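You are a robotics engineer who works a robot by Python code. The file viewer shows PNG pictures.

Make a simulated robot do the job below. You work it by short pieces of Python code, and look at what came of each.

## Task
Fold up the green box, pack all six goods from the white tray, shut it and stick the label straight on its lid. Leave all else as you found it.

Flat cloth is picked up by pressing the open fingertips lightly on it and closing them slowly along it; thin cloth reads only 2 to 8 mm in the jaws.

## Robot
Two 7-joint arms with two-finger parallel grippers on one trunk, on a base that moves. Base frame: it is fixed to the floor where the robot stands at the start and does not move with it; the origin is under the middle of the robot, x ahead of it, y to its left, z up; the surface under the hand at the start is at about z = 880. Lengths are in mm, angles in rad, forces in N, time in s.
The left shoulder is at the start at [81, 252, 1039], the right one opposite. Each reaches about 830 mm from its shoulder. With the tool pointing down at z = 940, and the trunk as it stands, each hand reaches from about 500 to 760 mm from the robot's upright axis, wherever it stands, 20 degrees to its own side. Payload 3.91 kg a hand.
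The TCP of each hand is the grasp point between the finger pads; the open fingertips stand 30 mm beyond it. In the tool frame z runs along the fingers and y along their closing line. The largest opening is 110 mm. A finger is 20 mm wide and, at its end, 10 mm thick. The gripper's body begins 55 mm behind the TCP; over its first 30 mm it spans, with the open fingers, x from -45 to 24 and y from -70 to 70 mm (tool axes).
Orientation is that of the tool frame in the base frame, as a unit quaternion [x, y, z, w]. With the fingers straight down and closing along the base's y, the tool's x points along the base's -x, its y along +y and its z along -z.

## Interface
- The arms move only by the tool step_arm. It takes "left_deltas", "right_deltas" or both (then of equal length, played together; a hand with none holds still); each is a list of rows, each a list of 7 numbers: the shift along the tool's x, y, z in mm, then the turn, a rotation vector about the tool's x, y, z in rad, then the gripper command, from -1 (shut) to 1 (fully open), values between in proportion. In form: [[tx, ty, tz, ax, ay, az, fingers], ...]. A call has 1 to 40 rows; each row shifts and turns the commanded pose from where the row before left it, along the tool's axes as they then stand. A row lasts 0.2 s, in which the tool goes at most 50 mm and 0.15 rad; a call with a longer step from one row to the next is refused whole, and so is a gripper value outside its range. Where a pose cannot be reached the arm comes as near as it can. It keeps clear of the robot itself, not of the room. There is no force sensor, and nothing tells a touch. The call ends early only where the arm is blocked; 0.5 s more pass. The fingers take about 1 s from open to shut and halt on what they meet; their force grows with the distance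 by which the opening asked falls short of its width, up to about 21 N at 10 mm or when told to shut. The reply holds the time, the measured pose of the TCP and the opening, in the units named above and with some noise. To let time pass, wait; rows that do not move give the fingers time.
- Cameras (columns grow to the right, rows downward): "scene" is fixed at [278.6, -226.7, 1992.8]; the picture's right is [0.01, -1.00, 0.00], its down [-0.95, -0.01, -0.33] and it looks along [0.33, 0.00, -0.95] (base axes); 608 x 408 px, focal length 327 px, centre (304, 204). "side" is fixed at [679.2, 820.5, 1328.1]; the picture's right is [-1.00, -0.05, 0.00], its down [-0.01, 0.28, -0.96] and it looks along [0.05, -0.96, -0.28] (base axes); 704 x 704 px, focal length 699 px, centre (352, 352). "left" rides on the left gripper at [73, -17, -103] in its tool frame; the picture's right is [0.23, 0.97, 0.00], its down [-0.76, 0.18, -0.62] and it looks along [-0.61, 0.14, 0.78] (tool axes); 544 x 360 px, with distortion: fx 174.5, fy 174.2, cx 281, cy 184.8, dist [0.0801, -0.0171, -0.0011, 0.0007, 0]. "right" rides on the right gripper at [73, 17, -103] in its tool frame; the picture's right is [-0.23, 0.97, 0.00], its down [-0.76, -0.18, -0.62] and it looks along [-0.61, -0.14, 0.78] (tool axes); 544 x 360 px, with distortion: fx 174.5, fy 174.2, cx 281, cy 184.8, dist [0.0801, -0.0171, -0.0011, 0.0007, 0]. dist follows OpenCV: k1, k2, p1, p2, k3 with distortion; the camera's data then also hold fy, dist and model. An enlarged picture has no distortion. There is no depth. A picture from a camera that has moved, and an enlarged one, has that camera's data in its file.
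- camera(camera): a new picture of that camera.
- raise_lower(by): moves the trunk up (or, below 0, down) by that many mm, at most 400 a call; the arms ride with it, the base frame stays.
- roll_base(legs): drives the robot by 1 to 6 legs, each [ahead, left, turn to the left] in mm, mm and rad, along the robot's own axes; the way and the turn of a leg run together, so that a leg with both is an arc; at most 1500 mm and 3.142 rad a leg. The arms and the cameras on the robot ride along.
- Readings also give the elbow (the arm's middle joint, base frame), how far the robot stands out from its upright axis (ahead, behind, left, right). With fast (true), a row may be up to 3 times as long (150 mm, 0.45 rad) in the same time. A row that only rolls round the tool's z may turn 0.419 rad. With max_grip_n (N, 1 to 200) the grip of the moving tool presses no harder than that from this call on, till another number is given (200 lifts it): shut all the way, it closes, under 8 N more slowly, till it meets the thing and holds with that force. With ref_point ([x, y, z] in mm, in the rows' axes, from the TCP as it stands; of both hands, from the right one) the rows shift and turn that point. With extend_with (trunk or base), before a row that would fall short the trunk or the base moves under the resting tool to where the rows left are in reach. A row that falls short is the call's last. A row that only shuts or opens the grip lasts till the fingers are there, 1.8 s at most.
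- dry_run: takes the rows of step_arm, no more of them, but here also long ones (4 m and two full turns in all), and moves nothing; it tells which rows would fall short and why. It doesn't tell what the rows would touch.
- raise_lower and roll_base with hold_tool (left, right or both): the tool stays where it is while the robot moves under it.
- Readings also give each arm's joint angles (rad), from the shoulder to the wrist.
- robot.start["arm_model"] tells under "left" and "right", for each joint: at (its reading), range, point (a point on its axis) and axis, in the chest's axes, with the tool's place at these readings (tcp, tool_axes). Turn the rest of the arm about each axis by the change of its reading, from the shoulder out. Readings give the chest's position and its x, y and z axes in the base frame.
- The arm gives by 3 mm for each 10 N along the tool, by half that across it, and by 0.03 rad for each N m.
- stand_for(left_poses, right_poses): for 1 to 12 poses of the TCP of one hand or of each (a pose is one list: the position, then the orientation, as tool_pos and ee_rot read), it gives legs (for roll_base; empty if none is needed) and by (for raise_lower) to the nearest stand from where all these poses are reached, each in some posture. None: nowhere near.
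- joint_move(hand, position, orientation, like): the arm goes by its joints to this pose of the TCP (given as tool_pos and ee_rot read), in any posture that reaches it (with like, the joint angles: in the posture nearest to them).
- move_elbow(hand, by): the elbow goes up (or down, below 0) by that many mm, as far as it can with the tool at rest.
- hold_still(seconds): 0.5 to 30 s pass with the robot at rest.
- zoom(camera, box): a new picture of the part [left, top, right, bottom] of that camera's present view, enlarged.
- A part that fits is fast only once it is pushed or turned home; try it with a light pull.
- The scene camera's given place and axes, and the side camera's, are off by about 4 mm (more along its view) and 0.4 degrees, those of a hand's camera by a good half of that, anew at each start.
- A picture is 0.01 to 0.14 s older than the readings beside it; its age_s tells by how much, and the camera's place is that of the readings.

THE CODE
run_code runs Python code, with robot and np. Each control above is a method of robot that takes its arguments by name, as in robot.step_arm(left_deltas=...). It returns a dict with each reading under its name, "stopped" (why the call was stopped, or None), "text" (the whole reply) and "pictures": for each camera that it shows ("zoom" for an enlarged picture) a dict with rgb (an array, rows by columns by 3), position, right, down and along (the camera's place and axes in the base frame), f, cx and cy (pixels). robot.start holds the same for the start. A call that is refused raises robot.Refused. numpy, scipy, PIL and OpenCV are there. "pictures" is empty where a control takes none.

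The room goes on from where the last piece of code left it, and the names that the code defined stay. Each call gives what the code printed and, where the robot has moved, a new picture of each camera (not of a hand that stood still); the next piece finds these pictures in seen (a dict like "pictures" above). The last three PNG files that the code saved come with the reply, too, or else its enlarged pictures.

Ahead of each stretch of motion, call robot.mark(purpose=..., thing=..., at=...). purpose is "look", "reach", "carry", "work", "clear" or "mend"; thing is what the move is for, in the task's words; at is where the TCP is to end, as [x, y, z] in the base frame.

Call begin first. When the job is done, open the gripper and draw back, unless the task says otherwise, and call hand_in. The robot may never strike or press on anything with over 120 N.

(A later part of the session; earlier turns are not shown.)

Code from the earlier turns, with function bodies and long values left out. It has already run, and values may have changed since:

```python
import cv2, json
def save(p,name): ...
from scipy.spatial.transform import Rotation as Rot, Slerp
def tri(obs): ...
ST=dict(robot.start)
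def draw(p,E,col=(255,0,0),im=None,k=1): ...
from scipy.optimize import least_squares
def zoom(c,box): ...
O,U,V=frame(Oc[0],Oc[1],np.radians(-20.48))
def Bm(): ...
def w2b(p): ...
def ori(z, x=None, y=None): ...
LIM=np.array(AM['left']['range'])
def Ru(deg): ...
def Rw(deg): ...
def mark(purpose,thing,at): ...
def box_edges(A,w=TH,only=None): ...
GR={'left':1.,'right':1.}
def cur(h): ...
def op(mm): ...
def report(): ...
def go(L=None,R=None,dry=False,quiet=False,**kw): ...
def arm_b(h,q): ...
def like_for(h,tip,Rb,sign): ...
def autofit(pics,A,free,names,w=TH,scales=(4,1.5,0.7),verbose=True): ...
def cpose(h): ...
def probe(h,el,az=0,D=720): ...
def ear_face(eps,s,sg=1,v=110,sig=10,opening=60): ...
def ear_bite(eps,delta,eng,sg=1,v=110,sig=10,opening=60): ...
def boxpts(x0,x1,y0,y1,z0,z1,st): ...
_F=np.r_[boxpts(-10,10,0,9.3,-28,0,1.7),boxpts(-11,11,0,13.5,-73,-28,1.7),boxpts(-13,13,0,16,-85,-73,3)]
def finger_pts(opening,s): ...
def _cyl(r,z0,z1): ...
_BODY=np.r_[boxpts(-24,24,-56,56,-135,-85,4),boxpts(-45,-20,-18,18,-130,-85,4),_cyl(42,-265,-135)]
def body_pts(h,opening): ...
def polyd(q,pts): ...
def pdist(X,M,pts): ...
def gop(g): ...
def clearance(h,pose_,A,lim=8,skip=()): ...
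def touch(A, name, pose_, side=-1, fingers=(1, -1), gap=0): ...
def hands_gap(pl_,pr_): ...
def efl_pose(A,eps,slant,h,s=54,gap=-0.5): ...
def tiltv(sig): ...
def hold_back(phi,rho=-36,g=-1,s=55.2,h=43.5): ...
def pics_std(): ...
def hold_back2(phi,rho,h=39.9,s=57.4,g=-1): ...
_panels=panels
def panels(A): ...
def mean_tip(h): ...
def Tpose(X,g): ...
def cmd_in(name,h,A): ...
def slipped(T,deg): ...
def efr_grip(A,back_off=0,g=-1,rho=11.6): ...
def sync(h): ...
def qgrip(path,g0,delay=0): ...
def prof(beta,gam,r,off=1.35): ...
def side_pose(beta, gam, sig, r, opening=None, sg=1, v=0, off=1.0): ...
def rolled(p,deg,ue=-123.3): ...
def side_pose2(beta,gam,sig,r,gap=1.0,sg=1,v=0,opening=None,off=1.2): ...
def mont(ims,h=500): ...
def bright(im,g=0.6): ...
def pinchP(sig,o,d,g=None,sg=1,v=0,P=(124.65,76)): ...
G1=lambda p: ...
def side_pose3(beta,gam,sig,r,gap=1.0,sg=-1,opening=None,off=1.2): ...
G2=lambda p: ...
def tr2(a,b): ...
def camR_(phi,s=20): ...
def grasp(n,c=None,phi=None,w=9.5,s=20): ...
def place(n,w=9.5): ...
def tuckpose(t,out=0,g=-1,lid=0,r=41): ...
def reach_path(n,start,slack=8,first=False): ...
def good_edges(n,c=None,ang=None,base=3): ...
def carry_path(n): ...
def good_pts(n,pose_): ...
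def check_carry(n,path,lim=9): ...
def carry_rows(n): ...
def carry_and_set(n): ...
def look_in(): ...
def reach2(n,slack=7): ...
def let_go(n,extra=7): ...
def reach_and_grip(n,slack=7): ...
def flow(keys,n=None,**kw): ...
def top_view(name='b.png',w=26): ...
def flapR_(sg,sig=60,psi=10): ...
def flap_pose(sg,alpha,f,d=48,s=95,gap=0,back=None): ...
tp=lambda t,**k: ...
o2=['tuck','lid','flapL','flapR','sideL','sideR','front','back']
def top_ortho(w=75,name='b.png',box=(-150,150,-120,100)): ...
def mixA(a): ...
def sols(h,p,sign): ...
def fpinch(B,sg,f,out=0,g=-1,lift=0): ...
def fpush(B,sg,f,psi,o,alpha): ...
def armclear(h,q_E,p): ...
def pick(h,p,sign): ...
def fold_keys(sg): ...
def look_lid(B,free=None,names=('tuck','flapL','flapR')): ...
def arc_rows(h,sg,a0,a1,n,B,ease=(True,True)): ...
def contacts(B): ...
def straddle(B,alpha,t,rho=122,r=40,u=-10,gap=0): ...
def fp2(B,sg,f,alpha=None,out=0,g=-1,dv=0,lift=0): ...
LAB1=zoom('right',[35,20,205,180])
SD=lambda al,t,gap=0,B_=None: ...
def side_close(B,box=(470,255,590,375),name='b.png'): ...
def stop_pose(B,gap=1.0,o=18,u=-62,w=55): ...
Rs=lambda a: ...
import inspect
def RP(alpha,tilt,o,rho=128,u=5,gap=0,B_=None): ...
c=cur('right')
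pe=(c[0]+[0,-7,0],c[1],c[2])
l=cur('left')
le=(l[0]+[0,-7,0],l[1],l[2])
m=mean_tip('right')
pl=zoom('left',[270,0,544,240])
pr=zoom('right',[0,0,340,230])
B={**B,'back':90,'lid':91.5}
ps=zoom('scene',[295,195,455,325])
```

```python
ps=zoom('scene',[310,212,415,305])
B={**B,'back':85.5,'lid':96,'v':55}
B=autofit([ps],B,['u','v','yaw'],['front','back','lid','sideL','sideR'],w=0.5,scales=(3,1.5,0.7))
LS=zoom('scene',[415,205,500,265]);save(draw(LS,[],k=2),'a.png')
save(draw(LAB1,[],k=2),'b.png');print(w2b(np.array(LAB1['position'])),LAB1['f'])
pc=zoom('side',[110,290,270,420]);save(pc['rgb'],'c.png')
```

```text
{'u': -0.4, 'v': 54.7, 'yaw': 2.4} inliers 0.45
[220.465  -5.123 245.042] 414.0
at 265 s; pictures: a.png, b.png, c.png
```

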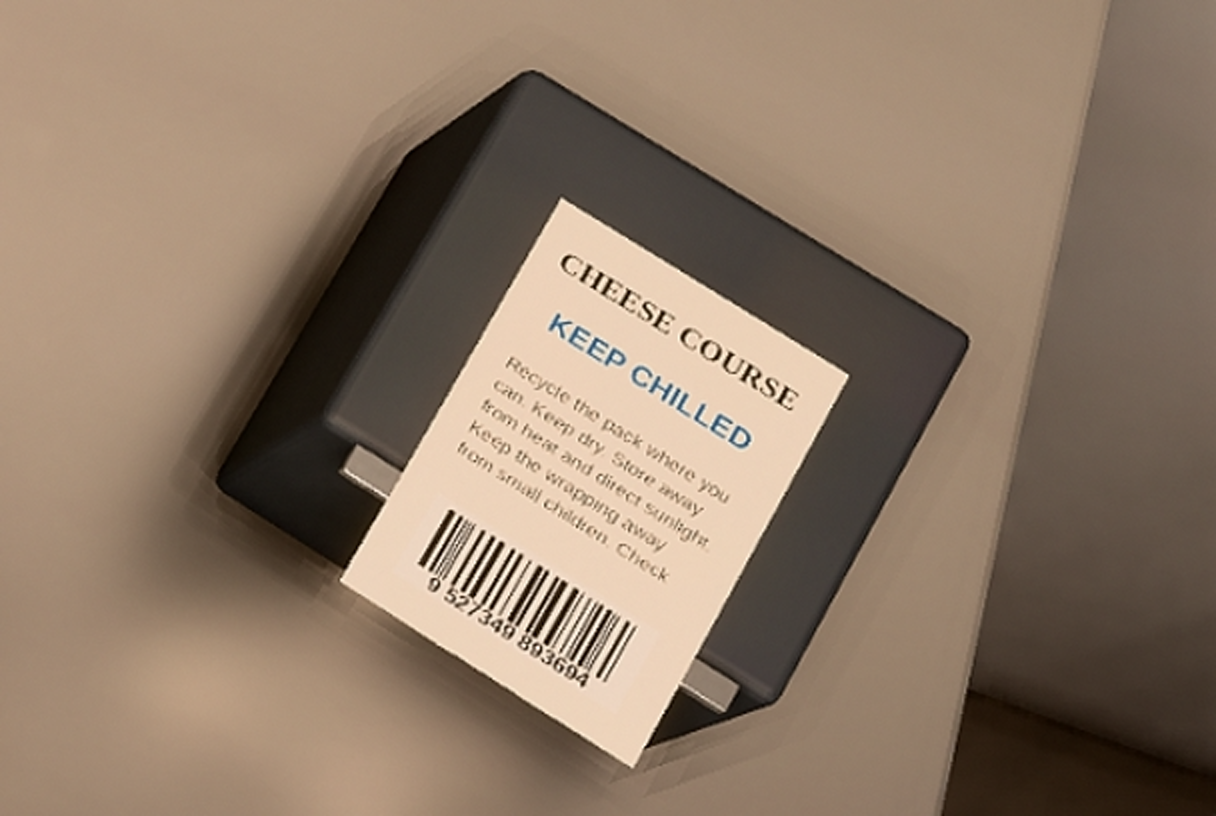

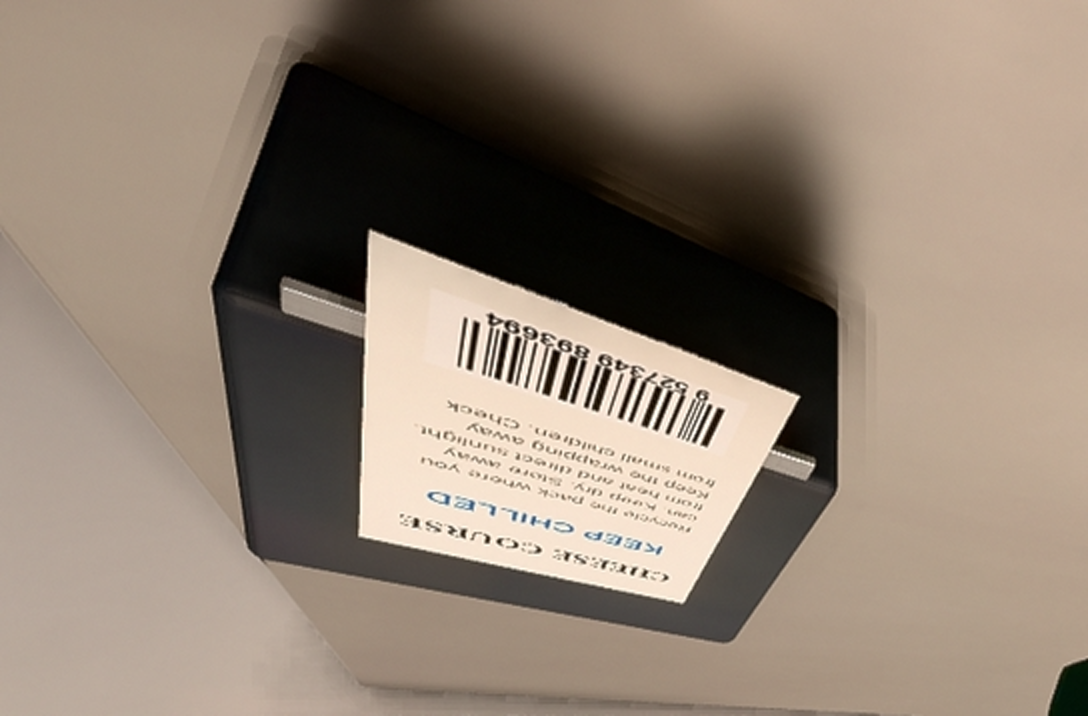

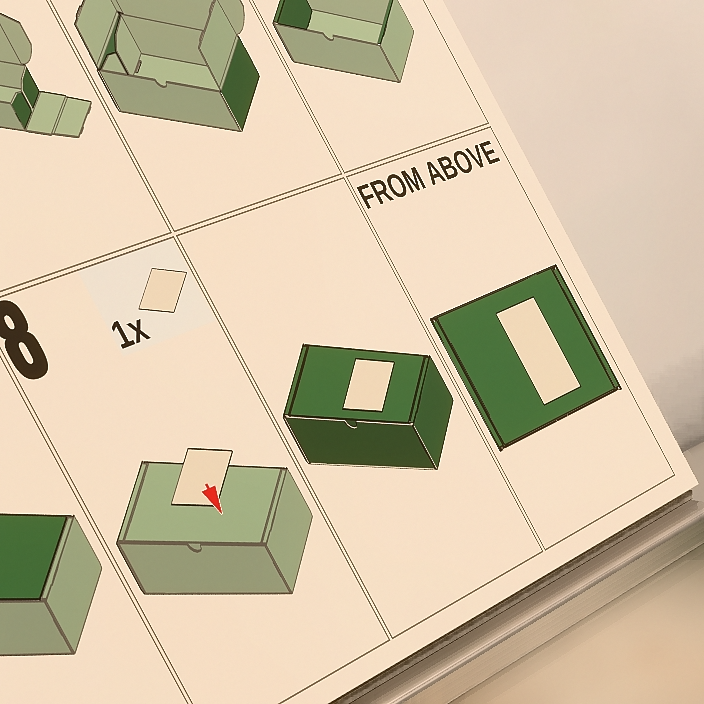

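```python
pc=zoom('side',[195,325,265,395]);save(pc['rgb'],'a.png')
pc2=zoom('scene',[232,92,292,136]);save(draw(pc2,[],k=2),'b.png')
# label corners: far-left, far-right, near-right, near-left
s=np.array([(561,197),(849,376),(634,768),(339,580)])/2
l=np.array([(686,603),(359,536),(369,229),(800,396)])/2
for a,b in zip(s,l):
    X,e=tri([(LS,*a),(LAB1,*b)]);print(w2b(X).round(1),np.round(e,1))
for nm,a,b in (('lipL near',(338,470),(816,459)),('lipR near',(724,713),(282,279)),('holder FL',(528,70),(733,642)),('holder FR',(970,338),(246,548)),('holder NL',(322,420),(836,490)),('holder NR',(778,702),(213,287))):
    X,e=tri([(LS,*(np.array(a)/2)),(LAB1,*(np.array(b)/2))]);print(nm,w2b(X).round(1),np.round(e,1))
```

```text
[238.  294.2  74.4] [1.3 1.3]
[312.1 275.5  74.4] [1. 1.]
[284.6 165.1  74. ] [1. 1.]
[210.8 183.4  74.2] [0.6 0.6]
lipL near [205.1 210.   71.4] [0.8 0.8]
lipR near [302.2 186.1  71.7] [1.1 1.1]
holder FL [224.1 324.1  72.1] [1.3 1.3]
holder FR [340.  297.6  69. ] [0.6 0.6]
holder NL [198.7 220.3  72.8] [0.4 0.4]
holder NR [313.8 193.5  70.8] [1.1 1.1]
at 265 s; pictures: a.png, b.png
```

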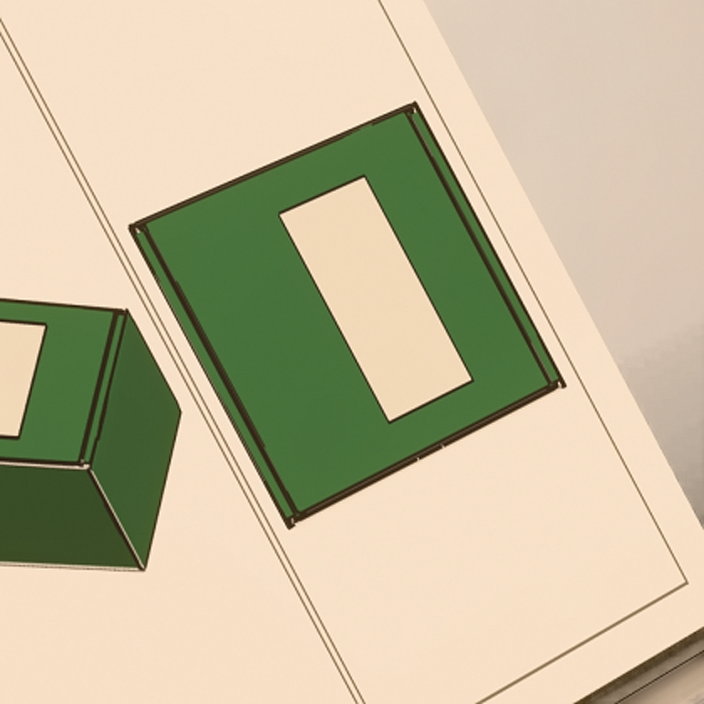

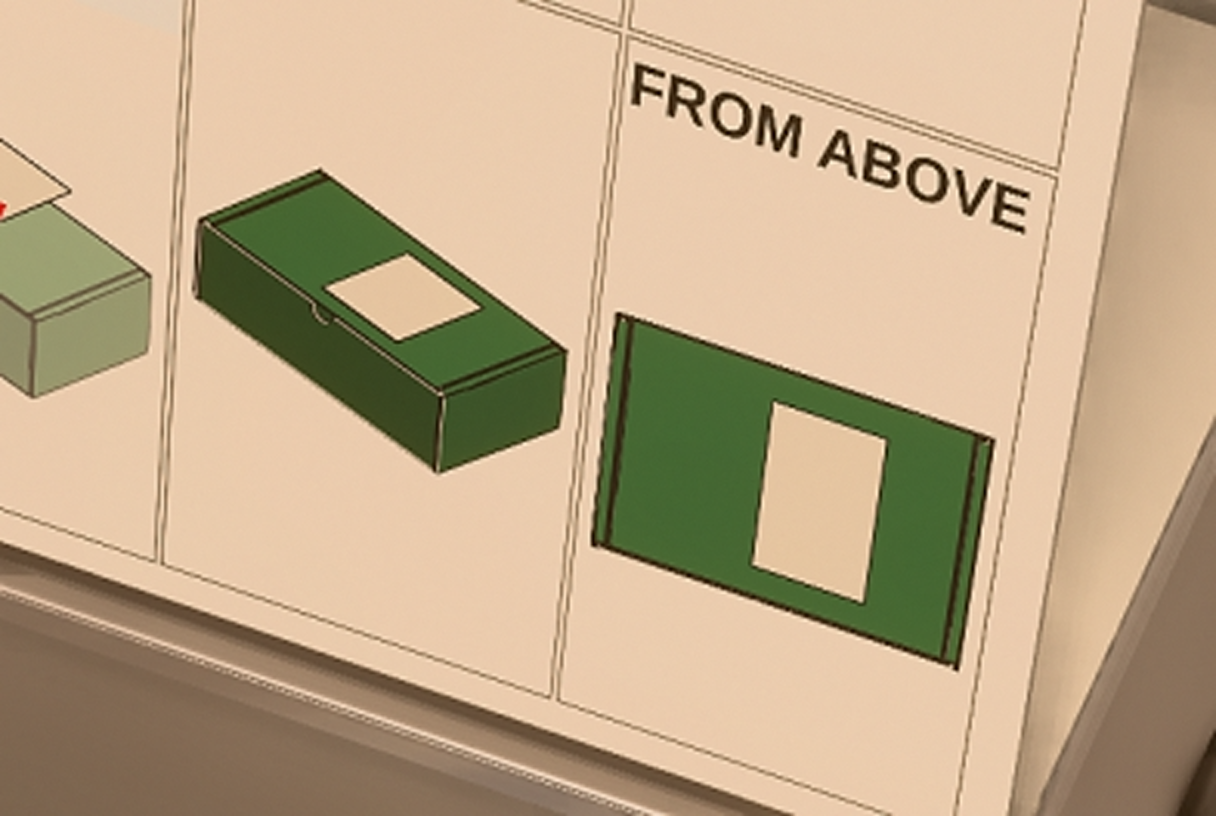

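```python
def Hm(box,lab):
    H=cv2.getPerspectiveTransform(np.float32(box),np.float32([(-124.7,80.5),(124.7,80.5),(124.7,-80.5),(-124.7,-80.5)]))
    q=cv2.perspectiveTransform(np.float32([lab]),H)[0];print(q.round(1),q.mean(0).round(1))
Hm([(130,227),(415,103),(565,385),(290,526)],[(279,214),(365,176),(473,380),(390,422)])
Hm([(617,313),(993,439),(958,668),(593,543)],[(773,400),(887,438),(864,604),(752,564)])
LC=np.array([[238.,294.2,74.4],[312.1,275.5,74.4],[284.6,165.1,74.],[210.8,183.4,74.2]])
print(LC.mean(0),np.linalg.norm(LC[0]-LC[1]),np.linalg.norm(LC[1]-LC[2]),np.degrees(np.arctan2(*(LC[1]-LC[0]+LC[2]-LC[3])[[1,0]])),np.degrees(np.arctan2(*(LC[0]-LC[3]+LC[1]-LC[2])[[1,0]])))
```

```text
[[-17.6  57.3]
 [ 58.7  57.2]
 [ 58.2 -57.4]
 [-17.6 -57.6]] [20.4 -0.1]
[[-17.8  57.7]
 [ 58.   57.9]
 [ 58.1 -58.6]
 [-18.1 -57.4]] [20.1 -0.1]
[261.375 229.55   74.25 ] 76.42316402766902 113.77420621564451 -14.045358291189242 76.11012116402166
at 265 s; pictures: none, as the robot has not moved
```

```python
for zz in range(-260,-80,15):
    m=(_BODY[:,2]>=zz)&(_BODY[:,2]<zz+15)
    if m.any(): print(zz,_BODY[m].min(0).round(0),_BODY[m].max(0).round(0))
for zz in range(-90,1,10):
    m=(_F[:,2]>=zz)&(_F[:,2]<zz+10)
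    if m.any(): print('F',zz,_F[m].min(0).round(1),_F[m].max(0).round(1))
print(w2b(np.array(LS['position'])))
def labpose(near,yaw,th,psi,bite,o,dz=0):
    # near: middle of the label's near edge; th: far end pitched down
    Rl=Rw(yaw)@Ru(-th);z=Rl@Rw(psi)@[0,1,0];x=Rl@Rw(psi)@[1,0,0]
    return np.array(near,float)+Rl@[0,bite,0]+[0,0,dz],ori(z,x=x),op(o)
print(Ru(-10)@[0,1,0])
N0=(LC[2]+LC[3])/2
Nt=np.array([B['u'],B['v'],0])+Rw(B['yaw'])@[20.2,-57,0]+[0,0,75.5+114*np.sin(np.radians(11))]
for psi in (0,10,20):
    p=labpose(N0,-14,6,psi,16,20,1.7);q=labpose(Nt,B['yaw'],11,psi,16,0)
    print(psi,'pick',p[0].round(0),(p[0]-220*p[1][:,2]).round(0),pick('right',p,False),clearance('right',p,B,lim=40))
    print(psi,'place',q[0].round(0),(q[0]-220*q[1][:,2]).round(0),pick('right',q,False),clearance('right',q,B,lim=20))
```

```text
-260 [ -42.  -42. -260.] [  42.   42. -250.]
-245 [ -42.  -42. -245.] [  42.   42. -235.]
-230 [ -42.  -42. -230.] [  42.   42. -220.]
-215 [ -42.  -42. -215.] [  42.   42. -205.]
-200 [ -42.  -42. -200.] [  42.   42. -190.]
-185 [ -42.  -42. -185.] [  42.   42. -175.]
-170 [ -42.  -42. -170.] [  42.   42. -160.]
-155 [ -42.  -42. -155.] [  42.   42. -145.]
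-140 [ -45.  -56. -140.] [  42.   56. -126.]
-125 [ -45.  -56. -123.] [  24.   56. -111.]
-110 [ -45.  -56. -108.] [ 24.  56. -96.]
-95 [-45. -56. -93.] [ 24.  56. -85.]
F -90 [-13.   0. -85.] [ 13.  16. -82.]
F -80 [-13.   0. -79.] [ 13.   16.  -71.3]
F -70 [-11.    0.  -69.7] [ 11.   13.5 -61.3]
F -60 [-11.    0.  -59.7] [ 11.   13.5 -51.3]
F -50 [-11.    0.  -49.7] [ 11.   13.5 -41.3]
F -40 [-11.    0.  -39.7] [ 11.   13.5 -31.3]
F -30 [-11.    0.  -29.7] [ 11.   13.5 -21.4]
F -20 [-10.    0.  -19.8] [ 10.    9.3 -11.5]
F -10 [-10.    0.   -9.9] [10.   9.3 -1.6]
F 0 [-10.   0.   0.] [10.   9.3  0. ]
[-113.522 -162.761 1107.471]
[ 0.     0.985 -0.174]
0 pick [252. 190.  74.] [199. -23.  97.] (np.float64(0.7), array([ 1.44,  0.54, -0.77,  1.81, -0.22, -1.16, -0.54]), array([ 386., -237.,  -20.]), -27) {'body:front': 35.6, 'body:efR': 35.3, 'body:sideR': 31.7, 'body:spR': 33.2, 'body:inR': 37.4, 'body:table': 27.3}
0 place [21. 14. 94.] [  30. -201.  136.] (np.float64(0.22), array([ 1.21,  0.04, -0.86,  2.29, -0.43, -1.63, -0.95]), array([ 222., -250., -100.]), 38) {'f+:front': 13.0, 'f+:lid': 12.9, 'f+:tuck': 16.2}
10 pick [252. 190.  74.] [236. -29.  97.] (np.float64(0.68), array([ 1.42,  0.64, -0.75,  1.83, -0.05, -0.96, -0.58]), array([ 415., -255.,  -12.]), -18) {'body:table': 26.7}
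10 place [21. 14. 94.] [  68. -197.  136.] (np.float64(0.16), array([ 1.46,  0.35, -1.02,  2.35, -0.09, -1.55, -0.6 ]), array([ 325., -212.,  -34.]), 19) {'f+:front': 13.0, 'f+:lid': 12.6, 'f+:tuck': 15.7}
20 pick [252. 190.  74.] [275. -28.  96.] (np.float64(0.7), array([ 1.48,  0.77, -0.84,  1.81,  0.12, -0.72, -0.56]), array([ 449., -270.,   16.]), -2) {'body:table': 25.9}
20 place [21. 14. 94.] [ 105. -185.  134.] (np.float64(0.14), array([ 1.55,  0.53, -1.06,  2.37,  0.09, -1.3 , -0.5 ]), array([ 380., -219.,   -1.]), 26) {'f+:front': 13.0, 'f+:lid': 12.2, 'f+:tuck': 15.3}
at 265 s; pictures: none, as the robot has not moved
```

```python
def lst(h,p,sign,k=3):
    S=[s for s in sols(h,p,sign) if s[1][1]<1.7 and s[1][0]>0];S.sort(key=lambda s:s[2][2])
    for m,q,E in S[::max(1,len(S)//6)]: print('    ',round(m,2),q.round(2),E.round(0),armclear(h,E,p))
print(LIM.T)
for psi in (0,12):
    p=labpose(N0,-14,6,psi,16,20,1.7);q=labpose(Nt,B['yaw'],11,psi,16,0)
    print(psi,'pick');lst('right',p,False);print(psi,'place');lst('right',q,False)
Ft=np.array([B['u'],B['v'],0])+Rw(B['yaw'])@[20.2,45,78]
for x in ((0,1,0),(0,-1,0)):
    p=(Ft,ori([0.15,0.1,-1],x=x),op(44));print('left',x);lst('left',p,False);print('   +');lst('left',p,True)
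```

```text
[[-1.152 -0.401 -2.566  0.035 -2.862 -2.007 -3.002]
 [ 2.967  2.566  2.566  2.513  2.862  2.007  3.002]]
0 pick
     0.34 [ 1.16 -0.06 -0.11  1.81 -0.35 -0.95 -1.32] [ 210. -256. -105.] -57
     0.15 [ 1.15 -0.25  0.06  1.81 -0.34 -0.88 -1.57] [ 150. -257.  -98.] -53
     0.66 [ 1.24  0.26 -0.41  1.81 -0.3  -1.07 -0.92] [ 308. -249.  -82.] -46
     0.7 [ 1.44  0.54 -0.77  1.81 -0.22 -1.16 -0.54] [ 386. -237.  -20.] -27
     0.7 [ 1.78  0.71 -1.26  1.81 -0.1  -1.22 -0.17] [ 431. -223.   69.] 20
     0.7 [ 2.22  0.72 -1.84  1.81  0.02 -1.23  0.21] [ 434. -209.  168.] 35
     0.22 [ 2.58  0.55 -2.34  1.81  0.15 -1.2   0.59] [ 394. -197.  260.] 35
0 place
     0.16 [ 0.94 -0.24 -0.67  2.29 -0.56 -1.43 -1.31] [ 129. -319. -131.] 61
     0.22 [ 1.1  -0.07 -0.77  2.29 -0.49 -1.55 -1.1 ] [ 186. -277. -119.] 48
     0.22 [ 1.39  0.17 -1.    2.29 -0.31 -1.71 -0.72] [ 269. -214.  -59.] 20
     0.21 [ 1.75  0.33 -1.3   2.29 -0.09 -1.8  -0.31] [ 321. -168.   39.] -6
     0.22 [ 2.16  0.37 -1.66  2.29  0.16 -1.78  0.11] [ 334. -149.  158.] 92
     0.22 [ 2.55  0.27 -1.99  2.29  0.37 -1.67  0.51] [ 303. -160.  274.] 93
     0.09 [ 2.88  0.07 -2.26  2.29  0.53 -1.49  0.88] [ 237. -199.  366.] 93
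12 pick
     0.38 [ 1.14 -0.02 -0.01  1.83  0.04 -0.92 -1.59] [ 226. -260. -107.] -55
     0.58 [ 1.16  0.18 -0.18  1.83  0.03 -0.92 -1.32] [ 287. -263. -100.] -52
     0.05 [ 1.19 -0.35  0.28  1.83  0.06 -0.94 -2.04] [ 127. -250.  -85.] -48
     0.68 [ 1.37  0.61 -0.66  1.83 -0.01 -0.91 -0.69] [ 407. -260.  -26.] -22
     0.68 [ 1.71  0.81 -1.17  1.83 -0.04 -0.92 -0.23] [ 456. -251.   62.] 19
     0.68 [ 2.2   0.84 -1.82  1.83 -0.06 -0.94  0.21] [ 462. -237.  163.] 35
     0.19 [ 2.6   0.67 -2.38  1.83 -0.06 -0.96  0.65] [ 425. -221.  256.] 35
12 place
     0.16 [ 0.93 -0.19 -0.54  2.36 -0.22 -1.38 -1.42] [ 148. -321. -137.] 56
     0.0 [ 0.82 -0.4  -0.45  2.36 -0.25 -1.32 -1.67] [  82. -354. -129.] 65
     0.16 [ 1.27  0.23 -0.83  2.36 -0.11 -1.48 -0.85] [ 289. -243.  -83.] 32
     0.16 [ 1.62  0.45 -1.15  2.36 -0.01 -1.51 -0.43] [ 357. -199.    9.] 9
     0.16 [ 2.05  0.53 -1.55  2.36  0.1  -1.49 -0.02] [ 384. -175.  126.] 72
     0.16 [ 2.48  0.46 -1.96  2.36  0.19 -1.43  0.4 ] [ 363. -175.  247.] 89
     0.14 [ 2.83  0.25 -2.29  2.36  0.24 -1.34  0.81] [ 299. -199.  348.] 89
left (0, 1, 0)
     0.0 [ 2.01 -0.08 -0.73  1.06  0.93 -2.01 -2.18] [-213.  -93.  132.] 70
     0.16 [ 2.14  0.03 -1.03  1.06  1.26 -1.84 -2.09] [-242.  -87.  168.] 106
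     0.34 [ 2.3   0.09 -1.35  1.06  1.56 -1.66 -2.07] [-260.  -89.  212.] 150
     0.5 [ 2.47  0.1  -1.67  1.06  1.86 -1.48 -2.09] [-264.  -99.  258.] 196
     0.34 [ 2.63  0.06 -1.99  1.06  2.17 -1.32 -2.17] [-253. -117.  300.] 233
     0.2 [ 2.77 -0.04 -2.3   1.06  2.51 -1.19 -2.3 ] [-229. -139.  334.] 233
   +
     0.0 [ 2.01 -0.08 -0.73  1.06 -2.21  2.01  0.96] [-213.  -93.  132.] 70
     0.16 [ 2.14  0.03 -1.03  1.06 -1.88  1.84  1.05] [-242.  -87.  168.] 106
     0.34 [ 2.3   0.09 -1.35  1.06 -1.58  1.66  1.08] [-260.  -89.  212.] 150
     0.5 [ 2.47  0.1  -1.67  1.06 -1.28  1.48  1.05] [-264.  -99.  258.] 196
     0.34 [ 2.63  0.06 -1.99  1.06 -0.97  1.32  0.97] [-253. -117.  300.] 233
     0.2 [ 2.77 -0.04 -2.3   1.06 -0.63  1.19  0.84] [-229. -139.  334.] 233
left (0, -1, 0)
     0.0 [ 2.01 -0.08 -0.73  1.06  0.93 -2.01  0.96] [-213.  -93.  132.] 70
     0.16 [ 2.14  0.03 -1.03  1.06  1.26 -1.84  1.05] [-242.  -87.  168.] 106
     0.34 [ 2.3   0.09 -1.35  1.06  1.56 -1.66  1.08] [-260.  -89.  212.] 150
     0.5 [ 2.47  0.1  -1.67  1.06  1.86 -1.48  1.05] [-264.  -99.  258.] 196
     0.34 [ 2.63  0.06 -1.99  1.06  2.17 -1.32  0.97] [-253. -117.  300.] 233
     0.2 [ 2.77 -0.04 -2.3   1.06  2.51 -1.19  0.84] [-229. -139.  334.] 233
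   +
     0.0 [ 2.01 -0.08 -0.73  1.06 -2.21  2.01 -2.18] [-213.  -93.  132.] 70
     0.16 [ 2.14  0.03 -1.03  1.06 -1.88  1.84 -2.09] [-242.  -87.  168.] 106
     0.34 [ 2.3   0.09 -1.35  1.06 -1.58  1.66 -2.07] [-260.  -89.  212.] 150
     0.5 [ 2.47  0.1  -1.67  1.06 -1.28  1.48 -2.09] [-264.  -99.  258.] 196
     0.34 [ 2.63  0.06 -1.99  1.06 -0.97  1.32 -2.17] [-253. -117.  300.] 233
     0.2 [ 2.77 -0.04 -2.3   1.06 -0.63  1.19 -2.3 ] [-229. -139.  334.] 233
at 265 s; pictures: none, as the robot has not moved
```

```python
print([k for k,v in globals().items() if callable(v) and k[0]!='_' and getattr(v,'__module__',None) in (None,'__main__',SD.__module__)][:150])
c=cur('right');l=cur('left')
r1=(c[0]+[0,1,18],c[1],c[2]);r2=(c[0]+[14,3,52],c[1],c[2])
l1=(l[0]+[-3,12,8],l[1],l[2]);l2=(l[0]+[-10,28,45],l[1],l[2])
PR=flow([c,r1,r2],n=5);PL=flow([l,l1,l2],n=5)
print([clearance('left',p,B,lim=10) for p in PL])
t=go(PL,PR,dry=True)
if 'every row' in t:
    mark('clear','lid of the green box',r2[0]-30*r2[1][:,2])
    r=go(PL,PR)
    B=look_lid(B,['u','v','yaw','lid','back'],names=('front','back','lid','sideL','sideR'))
    pl=zoom('left',[270,0,544,240]);save(draw(pl,[],k=2),'b.png')
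```

```text
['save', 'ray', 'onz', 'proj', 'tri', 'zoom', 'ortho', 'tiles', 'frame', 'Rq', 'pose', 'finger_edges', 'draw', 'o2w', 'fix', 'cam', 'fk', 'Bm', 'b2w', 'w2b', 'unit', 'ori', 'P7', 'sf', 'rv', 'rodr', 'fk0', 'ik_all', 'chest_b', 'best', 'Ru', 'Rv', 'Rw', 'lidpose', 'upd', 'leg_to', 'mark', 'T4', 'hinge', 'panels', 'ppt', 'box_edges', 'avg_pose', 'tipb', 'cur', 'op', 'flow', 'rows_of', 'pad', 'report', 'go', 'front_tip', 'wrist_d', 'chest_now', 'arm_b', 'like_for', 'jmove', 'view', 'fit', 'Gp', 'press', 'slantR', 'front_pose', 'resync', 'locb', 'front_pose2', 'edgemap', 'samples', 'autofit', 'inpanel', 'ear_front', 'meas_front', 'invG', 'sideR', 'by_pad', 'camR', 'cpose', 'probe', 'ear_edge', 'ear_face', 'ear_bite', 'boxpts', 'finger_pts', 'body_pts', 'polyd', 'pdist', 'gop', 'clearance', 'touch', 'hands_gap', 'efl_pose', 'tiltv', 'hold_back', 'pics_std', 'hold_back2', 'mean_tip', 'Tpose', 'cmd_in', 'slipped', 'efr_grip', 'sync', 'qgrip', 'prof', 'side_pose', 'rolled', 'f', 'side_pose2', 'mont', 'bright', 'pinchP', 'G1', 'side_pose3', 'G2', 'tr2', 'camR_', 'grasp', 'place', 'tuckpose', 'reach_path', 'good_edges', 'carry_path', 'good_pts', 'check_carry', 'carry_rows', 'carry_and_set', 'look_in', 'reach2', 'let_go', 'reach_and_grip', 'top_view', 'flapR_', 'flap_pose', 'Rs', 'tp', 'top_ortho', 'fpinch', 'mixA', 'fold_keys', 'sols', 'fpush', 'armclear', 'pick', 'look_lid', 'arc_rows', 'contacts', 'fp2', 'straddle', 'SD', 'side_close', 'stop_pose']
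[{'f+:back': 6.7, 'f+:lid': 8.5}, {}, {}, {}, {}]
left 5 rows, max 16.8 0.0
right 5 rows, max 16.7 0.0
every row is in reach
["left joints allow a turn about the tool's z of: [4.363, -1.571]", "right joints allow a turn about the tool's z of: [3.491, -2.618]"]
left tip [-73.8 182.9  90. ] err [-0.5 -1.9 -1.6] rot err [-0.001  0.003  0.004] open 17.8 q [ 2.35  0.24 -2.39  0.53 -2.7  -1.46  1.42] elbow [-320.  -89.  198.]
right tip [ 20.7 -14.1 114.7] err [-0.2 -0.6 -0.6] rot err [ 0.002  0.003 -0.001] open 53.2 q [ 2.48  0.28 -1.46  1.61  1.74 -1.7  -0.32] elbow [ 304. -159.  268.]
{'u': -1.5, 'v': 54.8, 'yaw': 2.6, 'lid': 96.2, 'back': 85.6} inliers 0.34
at 267 s; pictures: scene, right, left, side, a.png, c.png, b.png
```

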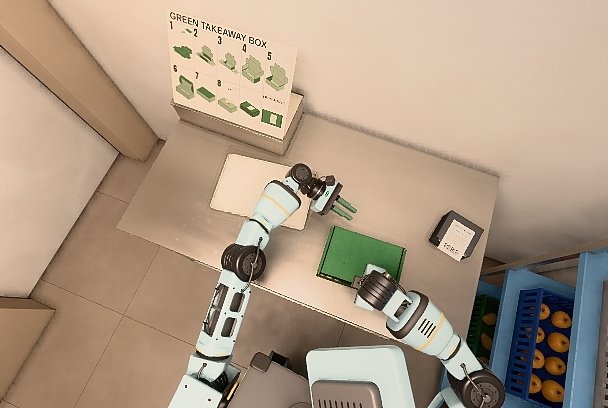

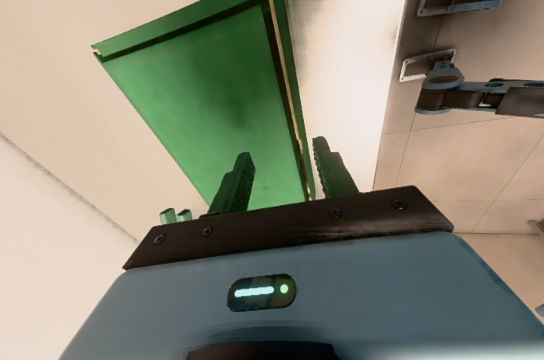

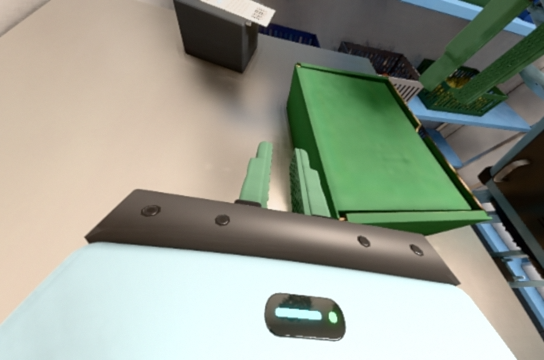

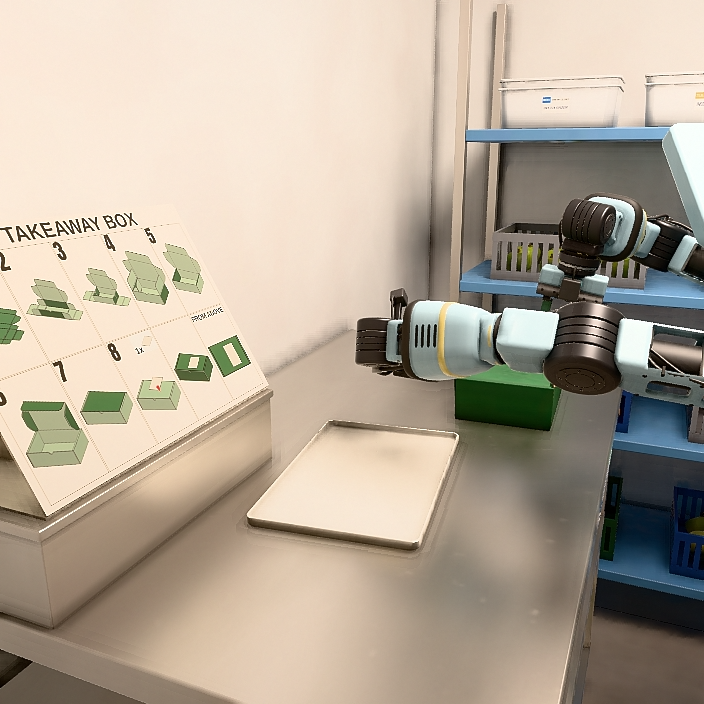

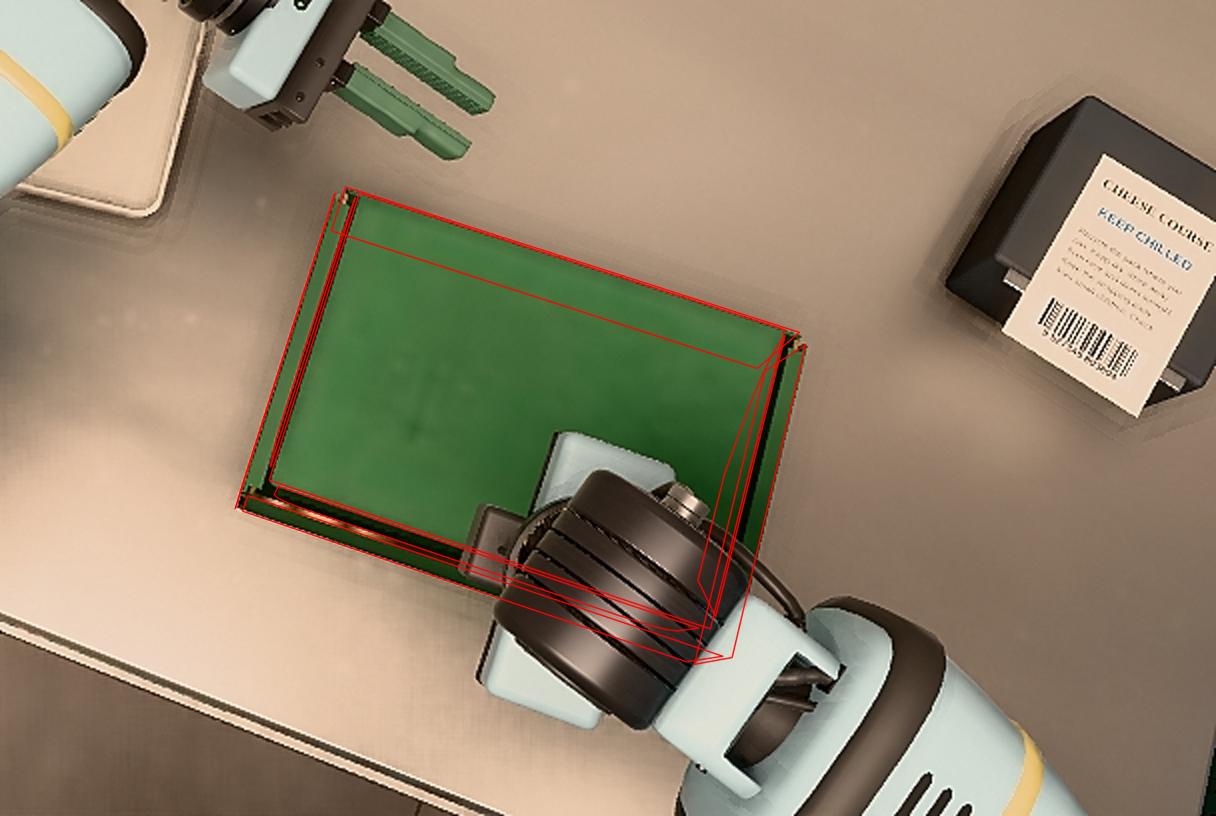

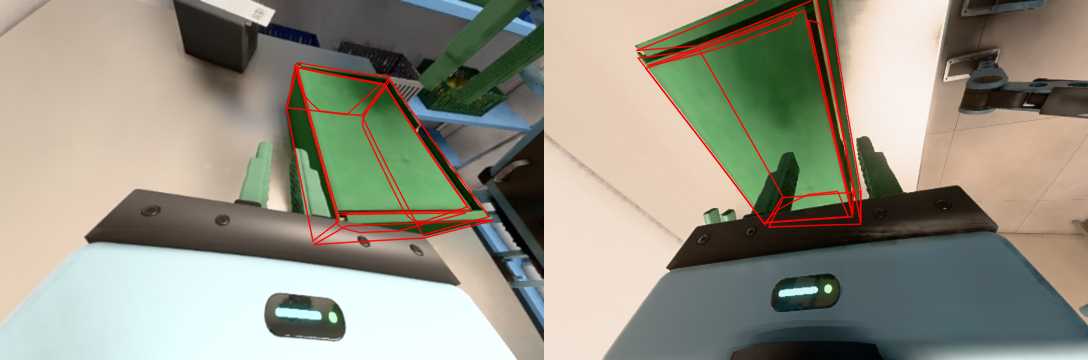

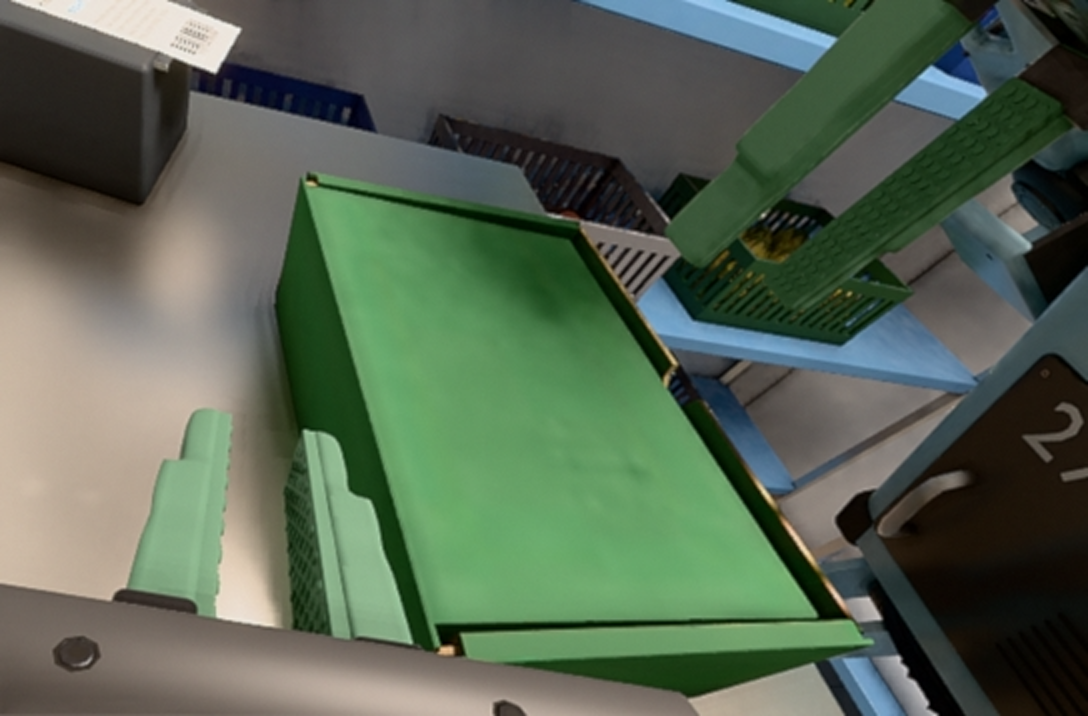

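```python
LW=(np.array([-95,150,150.]),ori([0.3,0.3,-0.9],x=[-0.15,1,0]),op(46))
q1,E1=like_for('left',LW[0],LW[1],True);q0=np.array(ST['left_joint angles']);print(q0,q1.round(2),E1.round(0))
n=20;s=np.linspace(0,1,n+1)[1:];s=0.5*s+0.5*(3*s*s-2*s**3)
l=cur('left');e0=l[0]-arm_b('left',q0)[2];dR=Rot.from_matrix(l[1]@arm_b('left',q0)[3].T).as_rotvec()
PL=[]
for a in s:
    E,W,T,R_=arm_b('left',q0+(q1-q0)*a);PL.append((T+e0*(1-a),Rot.from_rotvec(dR*(1-a)).as_matrix()@R_,op(18+28*a)));print(round(a,2),T.round(0),R_[:,2].round(2),R_[:,0].round(2),W.round(0),E.round(0))
```

```text
[ 2.354  0.244 -2.393  0.527 -2.705 -1.456  1.421] [ 2.38  0.44 -1.34  1.28 -1.54  1.5   1.15] [-379. -104.  236.]
0.03 [-64. 199. 100.] [ 0.95 -0.08 -0.3 ] [ 0.29 -0.05  0.95] [-273.  216.  166.] [-322.  -87.  202.]
0.06 [   -54.    216. -47083.] [   0.97    0.01 -146.21] [  0.24  -0.04 149.22] [  -267.    214. -14917.] [ -324.   -87. 97042.]
0.11 [     -45.      236. -2003852.] [   0.98    0.11 2339.65] [     0.17     -0.03 -14700.25] [    -261.      212. -2518575.] [    -326.      -87. -2991753.]
0.15 [-3.900e+01  2.580e+02 -3.702e+08] [     0.97      0.23 236159.5 ] [       0.1        -0.01 -2505879.34] [-2.530e+02  2.090e+02 -4.222e+08] [-3.280e+02 -8.800e+01 -5.195e+08]
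0.2 [-3.700e+01  2.810e+02 -6.947e+10] [       0.94        0.35 11449687.11] [ 2.00e-02  1.00e-02 -4.22e+08] [-2.440e+02  2.050e+02 -7.199e+10] [-3.30e+02 -8.80e+01 -8.78e+10]
0.26 [-4.000e+01  3.040e+02 -1.299e+13] [ 8.80e-01  4.70e-01 -1.74e+09] [-5.000e-02  4.000e-02 -7.183e+10] [-2.34e+02  2.01e+02 -1.26e+13] [-3.33e+02 -8.90e+01 -1.51e+13]
0.32 [-4.600e+01  3.240e+02 -2.427e+15] [ 8.100e-01  5.800e-01 -6.401e+11] [-1.200e-01  9.000e-02 -1.245e+13] [-2.240e+02  1.960e+02 -2.286e+15] [-3.360e+02 -9.000e+01 -2.669e+15]
0.38 [-5.400e+01  3.410e+02 -4.567e+17] [ 7.300e-01  6.900e-01 -1.049e+14] [-2.000e-01  1.400e-01 -2.218e+15] [-2.140e+02  1.900e+02 -4.336e+17] [-3.390e+02 -9.100e+01 -4.889e+17]
0.44 [-6.400e+01  3.530e+02 -8.729e+19] [ 6.400e-01  7.700e-01 -2.864e+15] [-2.600e-01  2.100e-01 -4.086e+17] [-2.040e+02  1.840e+02 -8.666e+19] [-3.430e+02 -9.200e+01 -9.368e+19]
0.5 [-7.300e+01  3.590e+02 -1.711e+22] [5.500e-01 8.300e-01 5.638e+18] [-3.200e-01  2.800e-01 -7.831e+19] [-1.950e+02  1.760e+02 -1.835e+22] [-3.460e+02 -9.300e+01 -1.892e+22]
0.56 [-7.900e+01  3.570e+02 -3.478e+24] [4.800e-01 8.600e-01 2.986e+21] [-3.700e-01  3.700e-01 -1.567e+22] [-1.860e+02  1.680e+02 -4.135e+24] [-3.500e+02 -9.400e+01 -4.048e+24]
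0.62 [-8.400e+01  3.480e+02 -7.407e+26] [4.300e-01 8.600e-01 1.144e+24] [-4.000e-01  4.600e-01 -3.278e+24] [-1.790e+02  1.590e+02 -9.925e+26] [-3.530e+02 -9.500e+01 -9.211e+26]
0.68 [-8.50e+01  3.31e+02 -1.67e+29] [4.000e-01 8.300e-01 3.938e+26] [-4.200e-01  5.500e-01 -7.172e+26] [-1.720e+02  1.490e+02 -2.536e+29] [-3.570e+02 -9.600e+01 -2.232e+29]
0.74 [-8.500e+01  3.090e+02 -4.021e+31] [3.700e-01 7.700e-01 1.301e+29] [-4.200e-01  6.300e-01 -1.638e+29] [-1.680e+02  1.390e+02 -6.883e+31] [-3.610e+02 -9.700e+01 -5.757e+31]
0.8 [-8.500e+01  2.820e+02 -1.041e+34] [3.600e-01 7.000e-01 4.254e+31] [-4.100e-01  7.100e-01 -3.894e+31] [-1.640e+02  1.290e+02 -1.977e+34] [-3.640e+02 -9.900e+01 -1.576e+34]
0.85 [-8.400e+01  2.530e+02 -2.899e+36] [3.500e-01 6.100e-01 1.398e+34] [-3.900e-01  7.800e-01 -9.609e+33] [-1.620e+02  1.180e+02 -5.976e+36] [-3.680e+02 -1.000e+02 -4.561e+36]
0.89 [-8.50e+01  2.24e+02 -8.66e+38] [3.400e-01 5.200e-01 4.659e+36] [-3.500e-01  8.400e-01 -2.455e+36] [-1.610e+02  1.080e+02 -1.891e+39] [-3.710e+02 -1.010e+02 -1.388e+39]
0.94 [-8.80e+01  1.96e+02 -2.75e+41] [3.30e-01 4.40e-01 1.58e+39] [-3.10e-01  8.90e-01 -6.48e+38] [-1.600e+02  9.900e+01 -6.225e+41] [-3.740e+02 -1.020e+02 -4.421e+41]
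0.97 [-9.100e+01  1.710e+02 -9.174e+43] [3.200e-01 3.600e-01 5.454e+41] [-2.700e-01  9.200e-01 -1.769e+41] [-1.610e+02  9.100e+01 -2.117e+44] [-3.760e+02 -1.030e+02 -1.463e+44]
1.0 [-9.500e+01  1.500e+02 -3.176e+46] [3.000e-01 3.000e-01 1.915e+44] [-2.300e-01  9.400e-01 -5.018e+43] [-1.61e+02  8.40e+01 -7.39e+46] [-3.790e+02 -1.040e+02 -4.995e+46]
at 267 s; pictures: none, as the robot has not moved
```

```python
W=np.array([0,0,1.])
print(Bm(),O,U,V)
import types,dis
def gl(co):
    s_=set(i.argval for i in dis.get_instructions(co) if i.opname=='LOAD_GLOBAL')
    for k_ in co.co_consts:
        if isinstance(k_,types.CodeType): s_|=gl(k_)
    return s_
seen_=set();todo=['go','flow','cur','panels','ppt','clearance','arm_b','like_for','zoom','cam','autofit','draw','box_edges','mark','hands_gap','pick','mean_tip','report','tri','ortho','look_lid','sync','jmove','qgrip']
data=set()
while todo:
    k_=todo.pop()
    if k_ in seen_ or k_ not in globals(): continue
    seen_.add(k_);g_=globals()[k_]
    if isinstance(g_,types.FunctionType) and g_.__globals__ is globals(): todo+=list(gl(g_.__code__))
    elif not isinstance(g_,types.ModuleType) and not callable(g_): data.add(k_)
print({k_:(globals()[k_] if np.isscalar(globals()[k_]) else type(globals()[k_]).__name__) for k_ in sorted(data)})
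report()
```

```text
[[-0.35   0.937  0.   ]
 [-0.937 -0.35   0.   ]
 [ 0.     0.     1.   ]] [ 391.966 -390.46   880.   ] [-0.35  -0.937  0.   ] [ 0.937 -0.35   0.   ]
{'A0': 'dict', 'CMD': 'dict', 'CORR': 'dict', 'GR': 'dict', 'HC': 'dict', 'LIM': 'ndarray', 'MIR': 'ndarray', 'MOUNT': 'dict', 'O': 'ndarray', 'ST': 'dict', 'TH': 2.7, 'U': 'ndarray', 'V': 'ndarray', 'W': 'ndarray', '_BODY': 'ndarray', '_F': 'ndarray', 'ca': 'ndarray', 'cp': 'ndarray', 'o2': 'list', 'robot': 'Robot'}
left tip [-73.8 182.9  90. ] err [-0.5 -1.9 -1.6] rot err [-0.001  0.003  0.004] open 17.8 q [ 2.35  0.24 -2.39  0.53 -2.7  -1.46  1.42] elbow [-320.  -89.  198.]
right tip [ 20.7 -14.1 114.7] err [-0.2 -0.6 -0.6] rot err [ 0.002  0.003 -0.001] open 53.2 q [ 2.48  0.28 -1.46  1.61  1.74 -1.7  -0.32] elbow [ 304. -159.  268.]
at 267 s; pictures: none, as the robot has not moved
```

```python
def wrist_turn(h,goal,sign,via,n=22):
    q0=np.array(ST[h+'_joint angles']);q1,_=like_for(h,goal[0],goal[1],sign);c0=cur(h)
    dR=Rot.from_matrix(c0[1]@arm_b(h,q0)[3].T).as_rotvec();ss=np.linspace(0,1,n+1)[1:];ss=0.6*ss+0.4*(3*ss*ss-2*ss**3);out=[];info=[]
    for a in ss:
        T_=(1-a)**2*c0[0]+2*a*(1-a)*np.array(via)+a*a*goal[0];qa=q0+(q1-q0)*a
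        def res(x):
            q=qa.copy();q[:4]+=x;return np.r_[arm_b(h,q)[2]-T_,x*[1,1,30,1]]
        x=least_squares(res,np.zeros(4)).x;q=qa.copy();q[:4]+=x;Eb,Wb,Tb,Rb=arm_b(h,q)
        out.append((T_,Rot.from_rotvec(dR*(1-a)).as_matrix()@Rb,c0[2]+(goal[2]-c0[2])*a));info.append((q,Eb,Wb))
    out[-1]=goal
    return out,info
LW=(np.array([-95,150,150.]),ori([0.3,0.3,-0.9],x=[-0.15,1,0]),op(46))
PL,inf=wrist_turn('left',LW,True,(-70,270,170),n=22)
for p,(q,Eb,Wb) in zip(PL,inf): print(p[0].round(0),p[1][:,2].round(2),q.round(2),Eb.round(0),Wb.round(0),clearance('left',p,B,lim=40))
PSI=12
G0=labpose(N0,-14,6,PSI,16,22,1.7);pre=(G0[0]-35*G0[1][:,2],G0[1],G0[2])
c=cur('right')
mid=(np.array([175,50,135.]),ori([0.02,0.72,-0.7],x=[1,0,0]),op(36))
mid2=(pre[0]-30*pre[1][:,2]+[-4,0,12],ori([0.03,0.95,-0.28],x=pre[1][:,0]),op(24))
PR=flow([c,mid,mid2,pre],n=22)
for p in PR[::2]: print(p[0].round(0),p[1][:,2].round(2),clearance('right',p,B,lim=35))
PL=qgrip(PL,GR['left']);PR=qgrip(PR,GR['right'])
t=go(PL,PR,dry=True)
```

```text
[-73. 190.  96.] [ 0.95 -0.1  -0.28] [ 2.37  0.29 -2.36  0.62 -2.67 -1.37  1.41] [-336.  -89.  206.] [-283.  211.  159.] {'f+:back': 36.2, 'f+:lid': 37.0}
[-73. 195. 101.] [ 0.98 -0.04 -0.21] [ 2.38  0.35 -2.33  0.73 -2.63 -1.27  1.4 ] [-353.  -93.  209.] [-288.  203.  149.] {}
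[-73. 200. 107.] [ 0.99  0.03 -0.15] [ 2.39  0.4  -2.29  0.84 -2.59 -1.15  1.39] [-371.  -97.  211.] [-290.  192.  140.] {'body:sideL': 38.3, 'body:spL': 39.8}
[-73. 205. 112.] [ 0.99  0.11 -0.09] [ 2.39  0.46 -2.24  0.95 -2.54 -1.03  1.38] [-388. -102.  212.] [-291.  179.  132.] {'body:back': 38.6, 'body:ebL': 39.2, 'body:sideL': 35.6, 'body:spL': 36.6}
[-73. 210. 118.] [ 0.98  0.2  -0.04] [ 2.39  0.51 -2.19  1.06 -2.48 -0.9   1.37] [-405. -108.  212.] [-288.  165.  127.] {'body:back': 38.3, 'body:ebL': 39.4, 'body:sideL': 35.6, 'body:spL': 35.8, 'body:inL': 38.9}
[-73. 214. 123.] [ 0.96  0.29 -0.01] [ 2.39  0.56 -2.14  1.17 -2.43 -0.76  1.36] [-420. -114.  212.] [-284.  149.  126.] {'body:back': 35.4, 'body:ebL': 36.5, 'body:sideL': 37.6, 'body:spL': 38.9}
[-74. 217. 128.] [0.93 0.38 0.  ] [ 2.39  0.61 -2.09  1.27 -2.37 -0.61  1.34] [-433. -120.  211.] [-277.  134.  129.] {'body:back': 30.8, 'body:lid': 35.2, 'body:ebL': 32.4, 'body:flapL': 36.7, 'body:sideL': 32.7, 'body:spL': 35.8, 'body:inL': 37.8}
[-74. 219. 133.] [ 0.89  0.46 -0.01] [ 2.39  0.65 -2.04  1.36 -2.31 -0.45  1.33] [-444. -125.  211.] [-270.  118.  136.] {'body:back': 30.6, 'body:lid': 33.2, 'body:ebL': 32.6, 'body:flapL': 34.9, 'body:sideL': 31.5, 'body:spL': 33.4, 'body:inL': 35.6}
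[-75. 220. 138.] [ 0.85  0.53 -0.04] [ 2.39  0.68 -1.98  1.44 -2.25 -0.3   1.31] [-452. -130.  211.] [-262.  104.  147.] {'body:back': 35.3, 'body:lid': 36.4, 'body:ebL': 37.4, 'body:flapL': 38.1, 'body:sideL': 35.4, 'body:spL': 35.9, 'body:inL': 37.9}
[-76. 220. 142.] [ 0.8   0.59 -0.09] [ 2.39  0.7  -1.93  1.51 -2.18 -0.14  1.3 ] [-458. -134.  213.] [-253.   91.  162.] {}
[-77. 219. 145.] [ 0.76  0.63 -0.15] [ 2.4   0.72 -1.87  1.56 -2.12  0.02  1.28] [-462. -136.  215.] [-244.   79.  179.] {}
[-78. 216. 148.] [ 0.71  0.67 -0.22] [ 2.4   0.72 -1.81  1.6  -2.06  0.18  1.27] [-463. -137.  217.] [-234.   69.  198.] {}
[-80. 213. 151.] [ 0.66  0.69 -0.3 ] [ 2.41  0.72 -1.75  1.62 -1.99  0.34  1.25] [-461. -137.  220.] [-225.   61.  217.] {}
[-81. 208. 152.] [ 0.61  0.69 -0.38] [ 2.41  0.7  -1.7   1.63 -1.93  0.5   1.24] [-457. -135.  224.] [-215.   55.  237.] {}
[-83. 202. 153.] [ 0.56  0.68 -0.47] [ 2.41  0.68 -1.64  1.62 -1.87  0.65  1.23] [-451. -133.  227.] [-206.   52.  257.] {}
[-85. 195. 154.] [ 0.51  0.66 -0.55] [ 2.41  0.66 -1.59  1.6  -1.81  0.8   1.21] [-443. -129.  230.] [-196.   50.  276.] {}
[-87. 188. 154.] [ 0.46  0.62 -0.63] [ 2.41  0.62 -1.54  1.56 -1.76  0.94  1.2 ] [-434. -125.  233.] [-188.   51.  293.] {}
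[-88. 180. 154.] [ 0.42  0.57 -0.7 ] [ 2.41  0.59 -1.49  1.52 -1.7   1.08  1.19] [-423. -120.  235.] [-180.   54.  309.] {}
[-90. 172. 153.] [ 0.38  0.51 -0.77] [ 2.41  0.55 -1.45  1.47 -1.66  1.2   1.18] [-412. -116.  236.] [-173.   59.  322.] {}
[-92. 164. 152.] [ 0.34  0.45 -0.83] [ 2.4   0.51 -1.41  1.41 -1.61  1.31  1.16] [-400. -111.  237.] [-168.   66.  334.] {}
[-94. 157. 151.] [ 0.32  0.37 -0.87] [ 2.39  0.48 -1.37  1.34 -1.57  1.42  1.16] [-389. -107.  236.] [-164.   75.  343.] {}
[-95. 150. 150.] [ 0.3  0.3 -0.9] [ 2.38  0.44 -1.34  1.28 -1.54  1.5   1.15] [-379. -104.  236.] [-161.   84.  349.] {}
[ 28. -12. 117.] [-0.    0.18 -0.98] {}
[ 60.  -3. 125.] [ 0.    0.29 -0.96] {}
[ 94.   8. 131.] [ 0.01  0.41 -0.91] {}
[125.  22. 134.] [ 0.01  0.53 -0.85] {}
[153.  36. 135.] [ 0.02  0.63 -0.78] {}
[177.  52. 135.] [ 0.02  0.73 -0.69] {}
[201.  70. 129.] [ 0.02  0.81 -0.59] {}
[223.  90. 116.] [ 0.02  0.88 -0.48] {}
[240. 112. 101.] [ 0.03  0.93 -0.36] {}
[247. 133.  89.] [ 0.03  0.97 -0.24] {}
[250. 151.  80.] [ 0.03  0.99 -0.12] {'body:table': 34.1}
left 22 rows, max 6.7 0.119
right 22 rows, max 18.7 0.065
every row is in reach
at 267 s; pictures: scene, side
```

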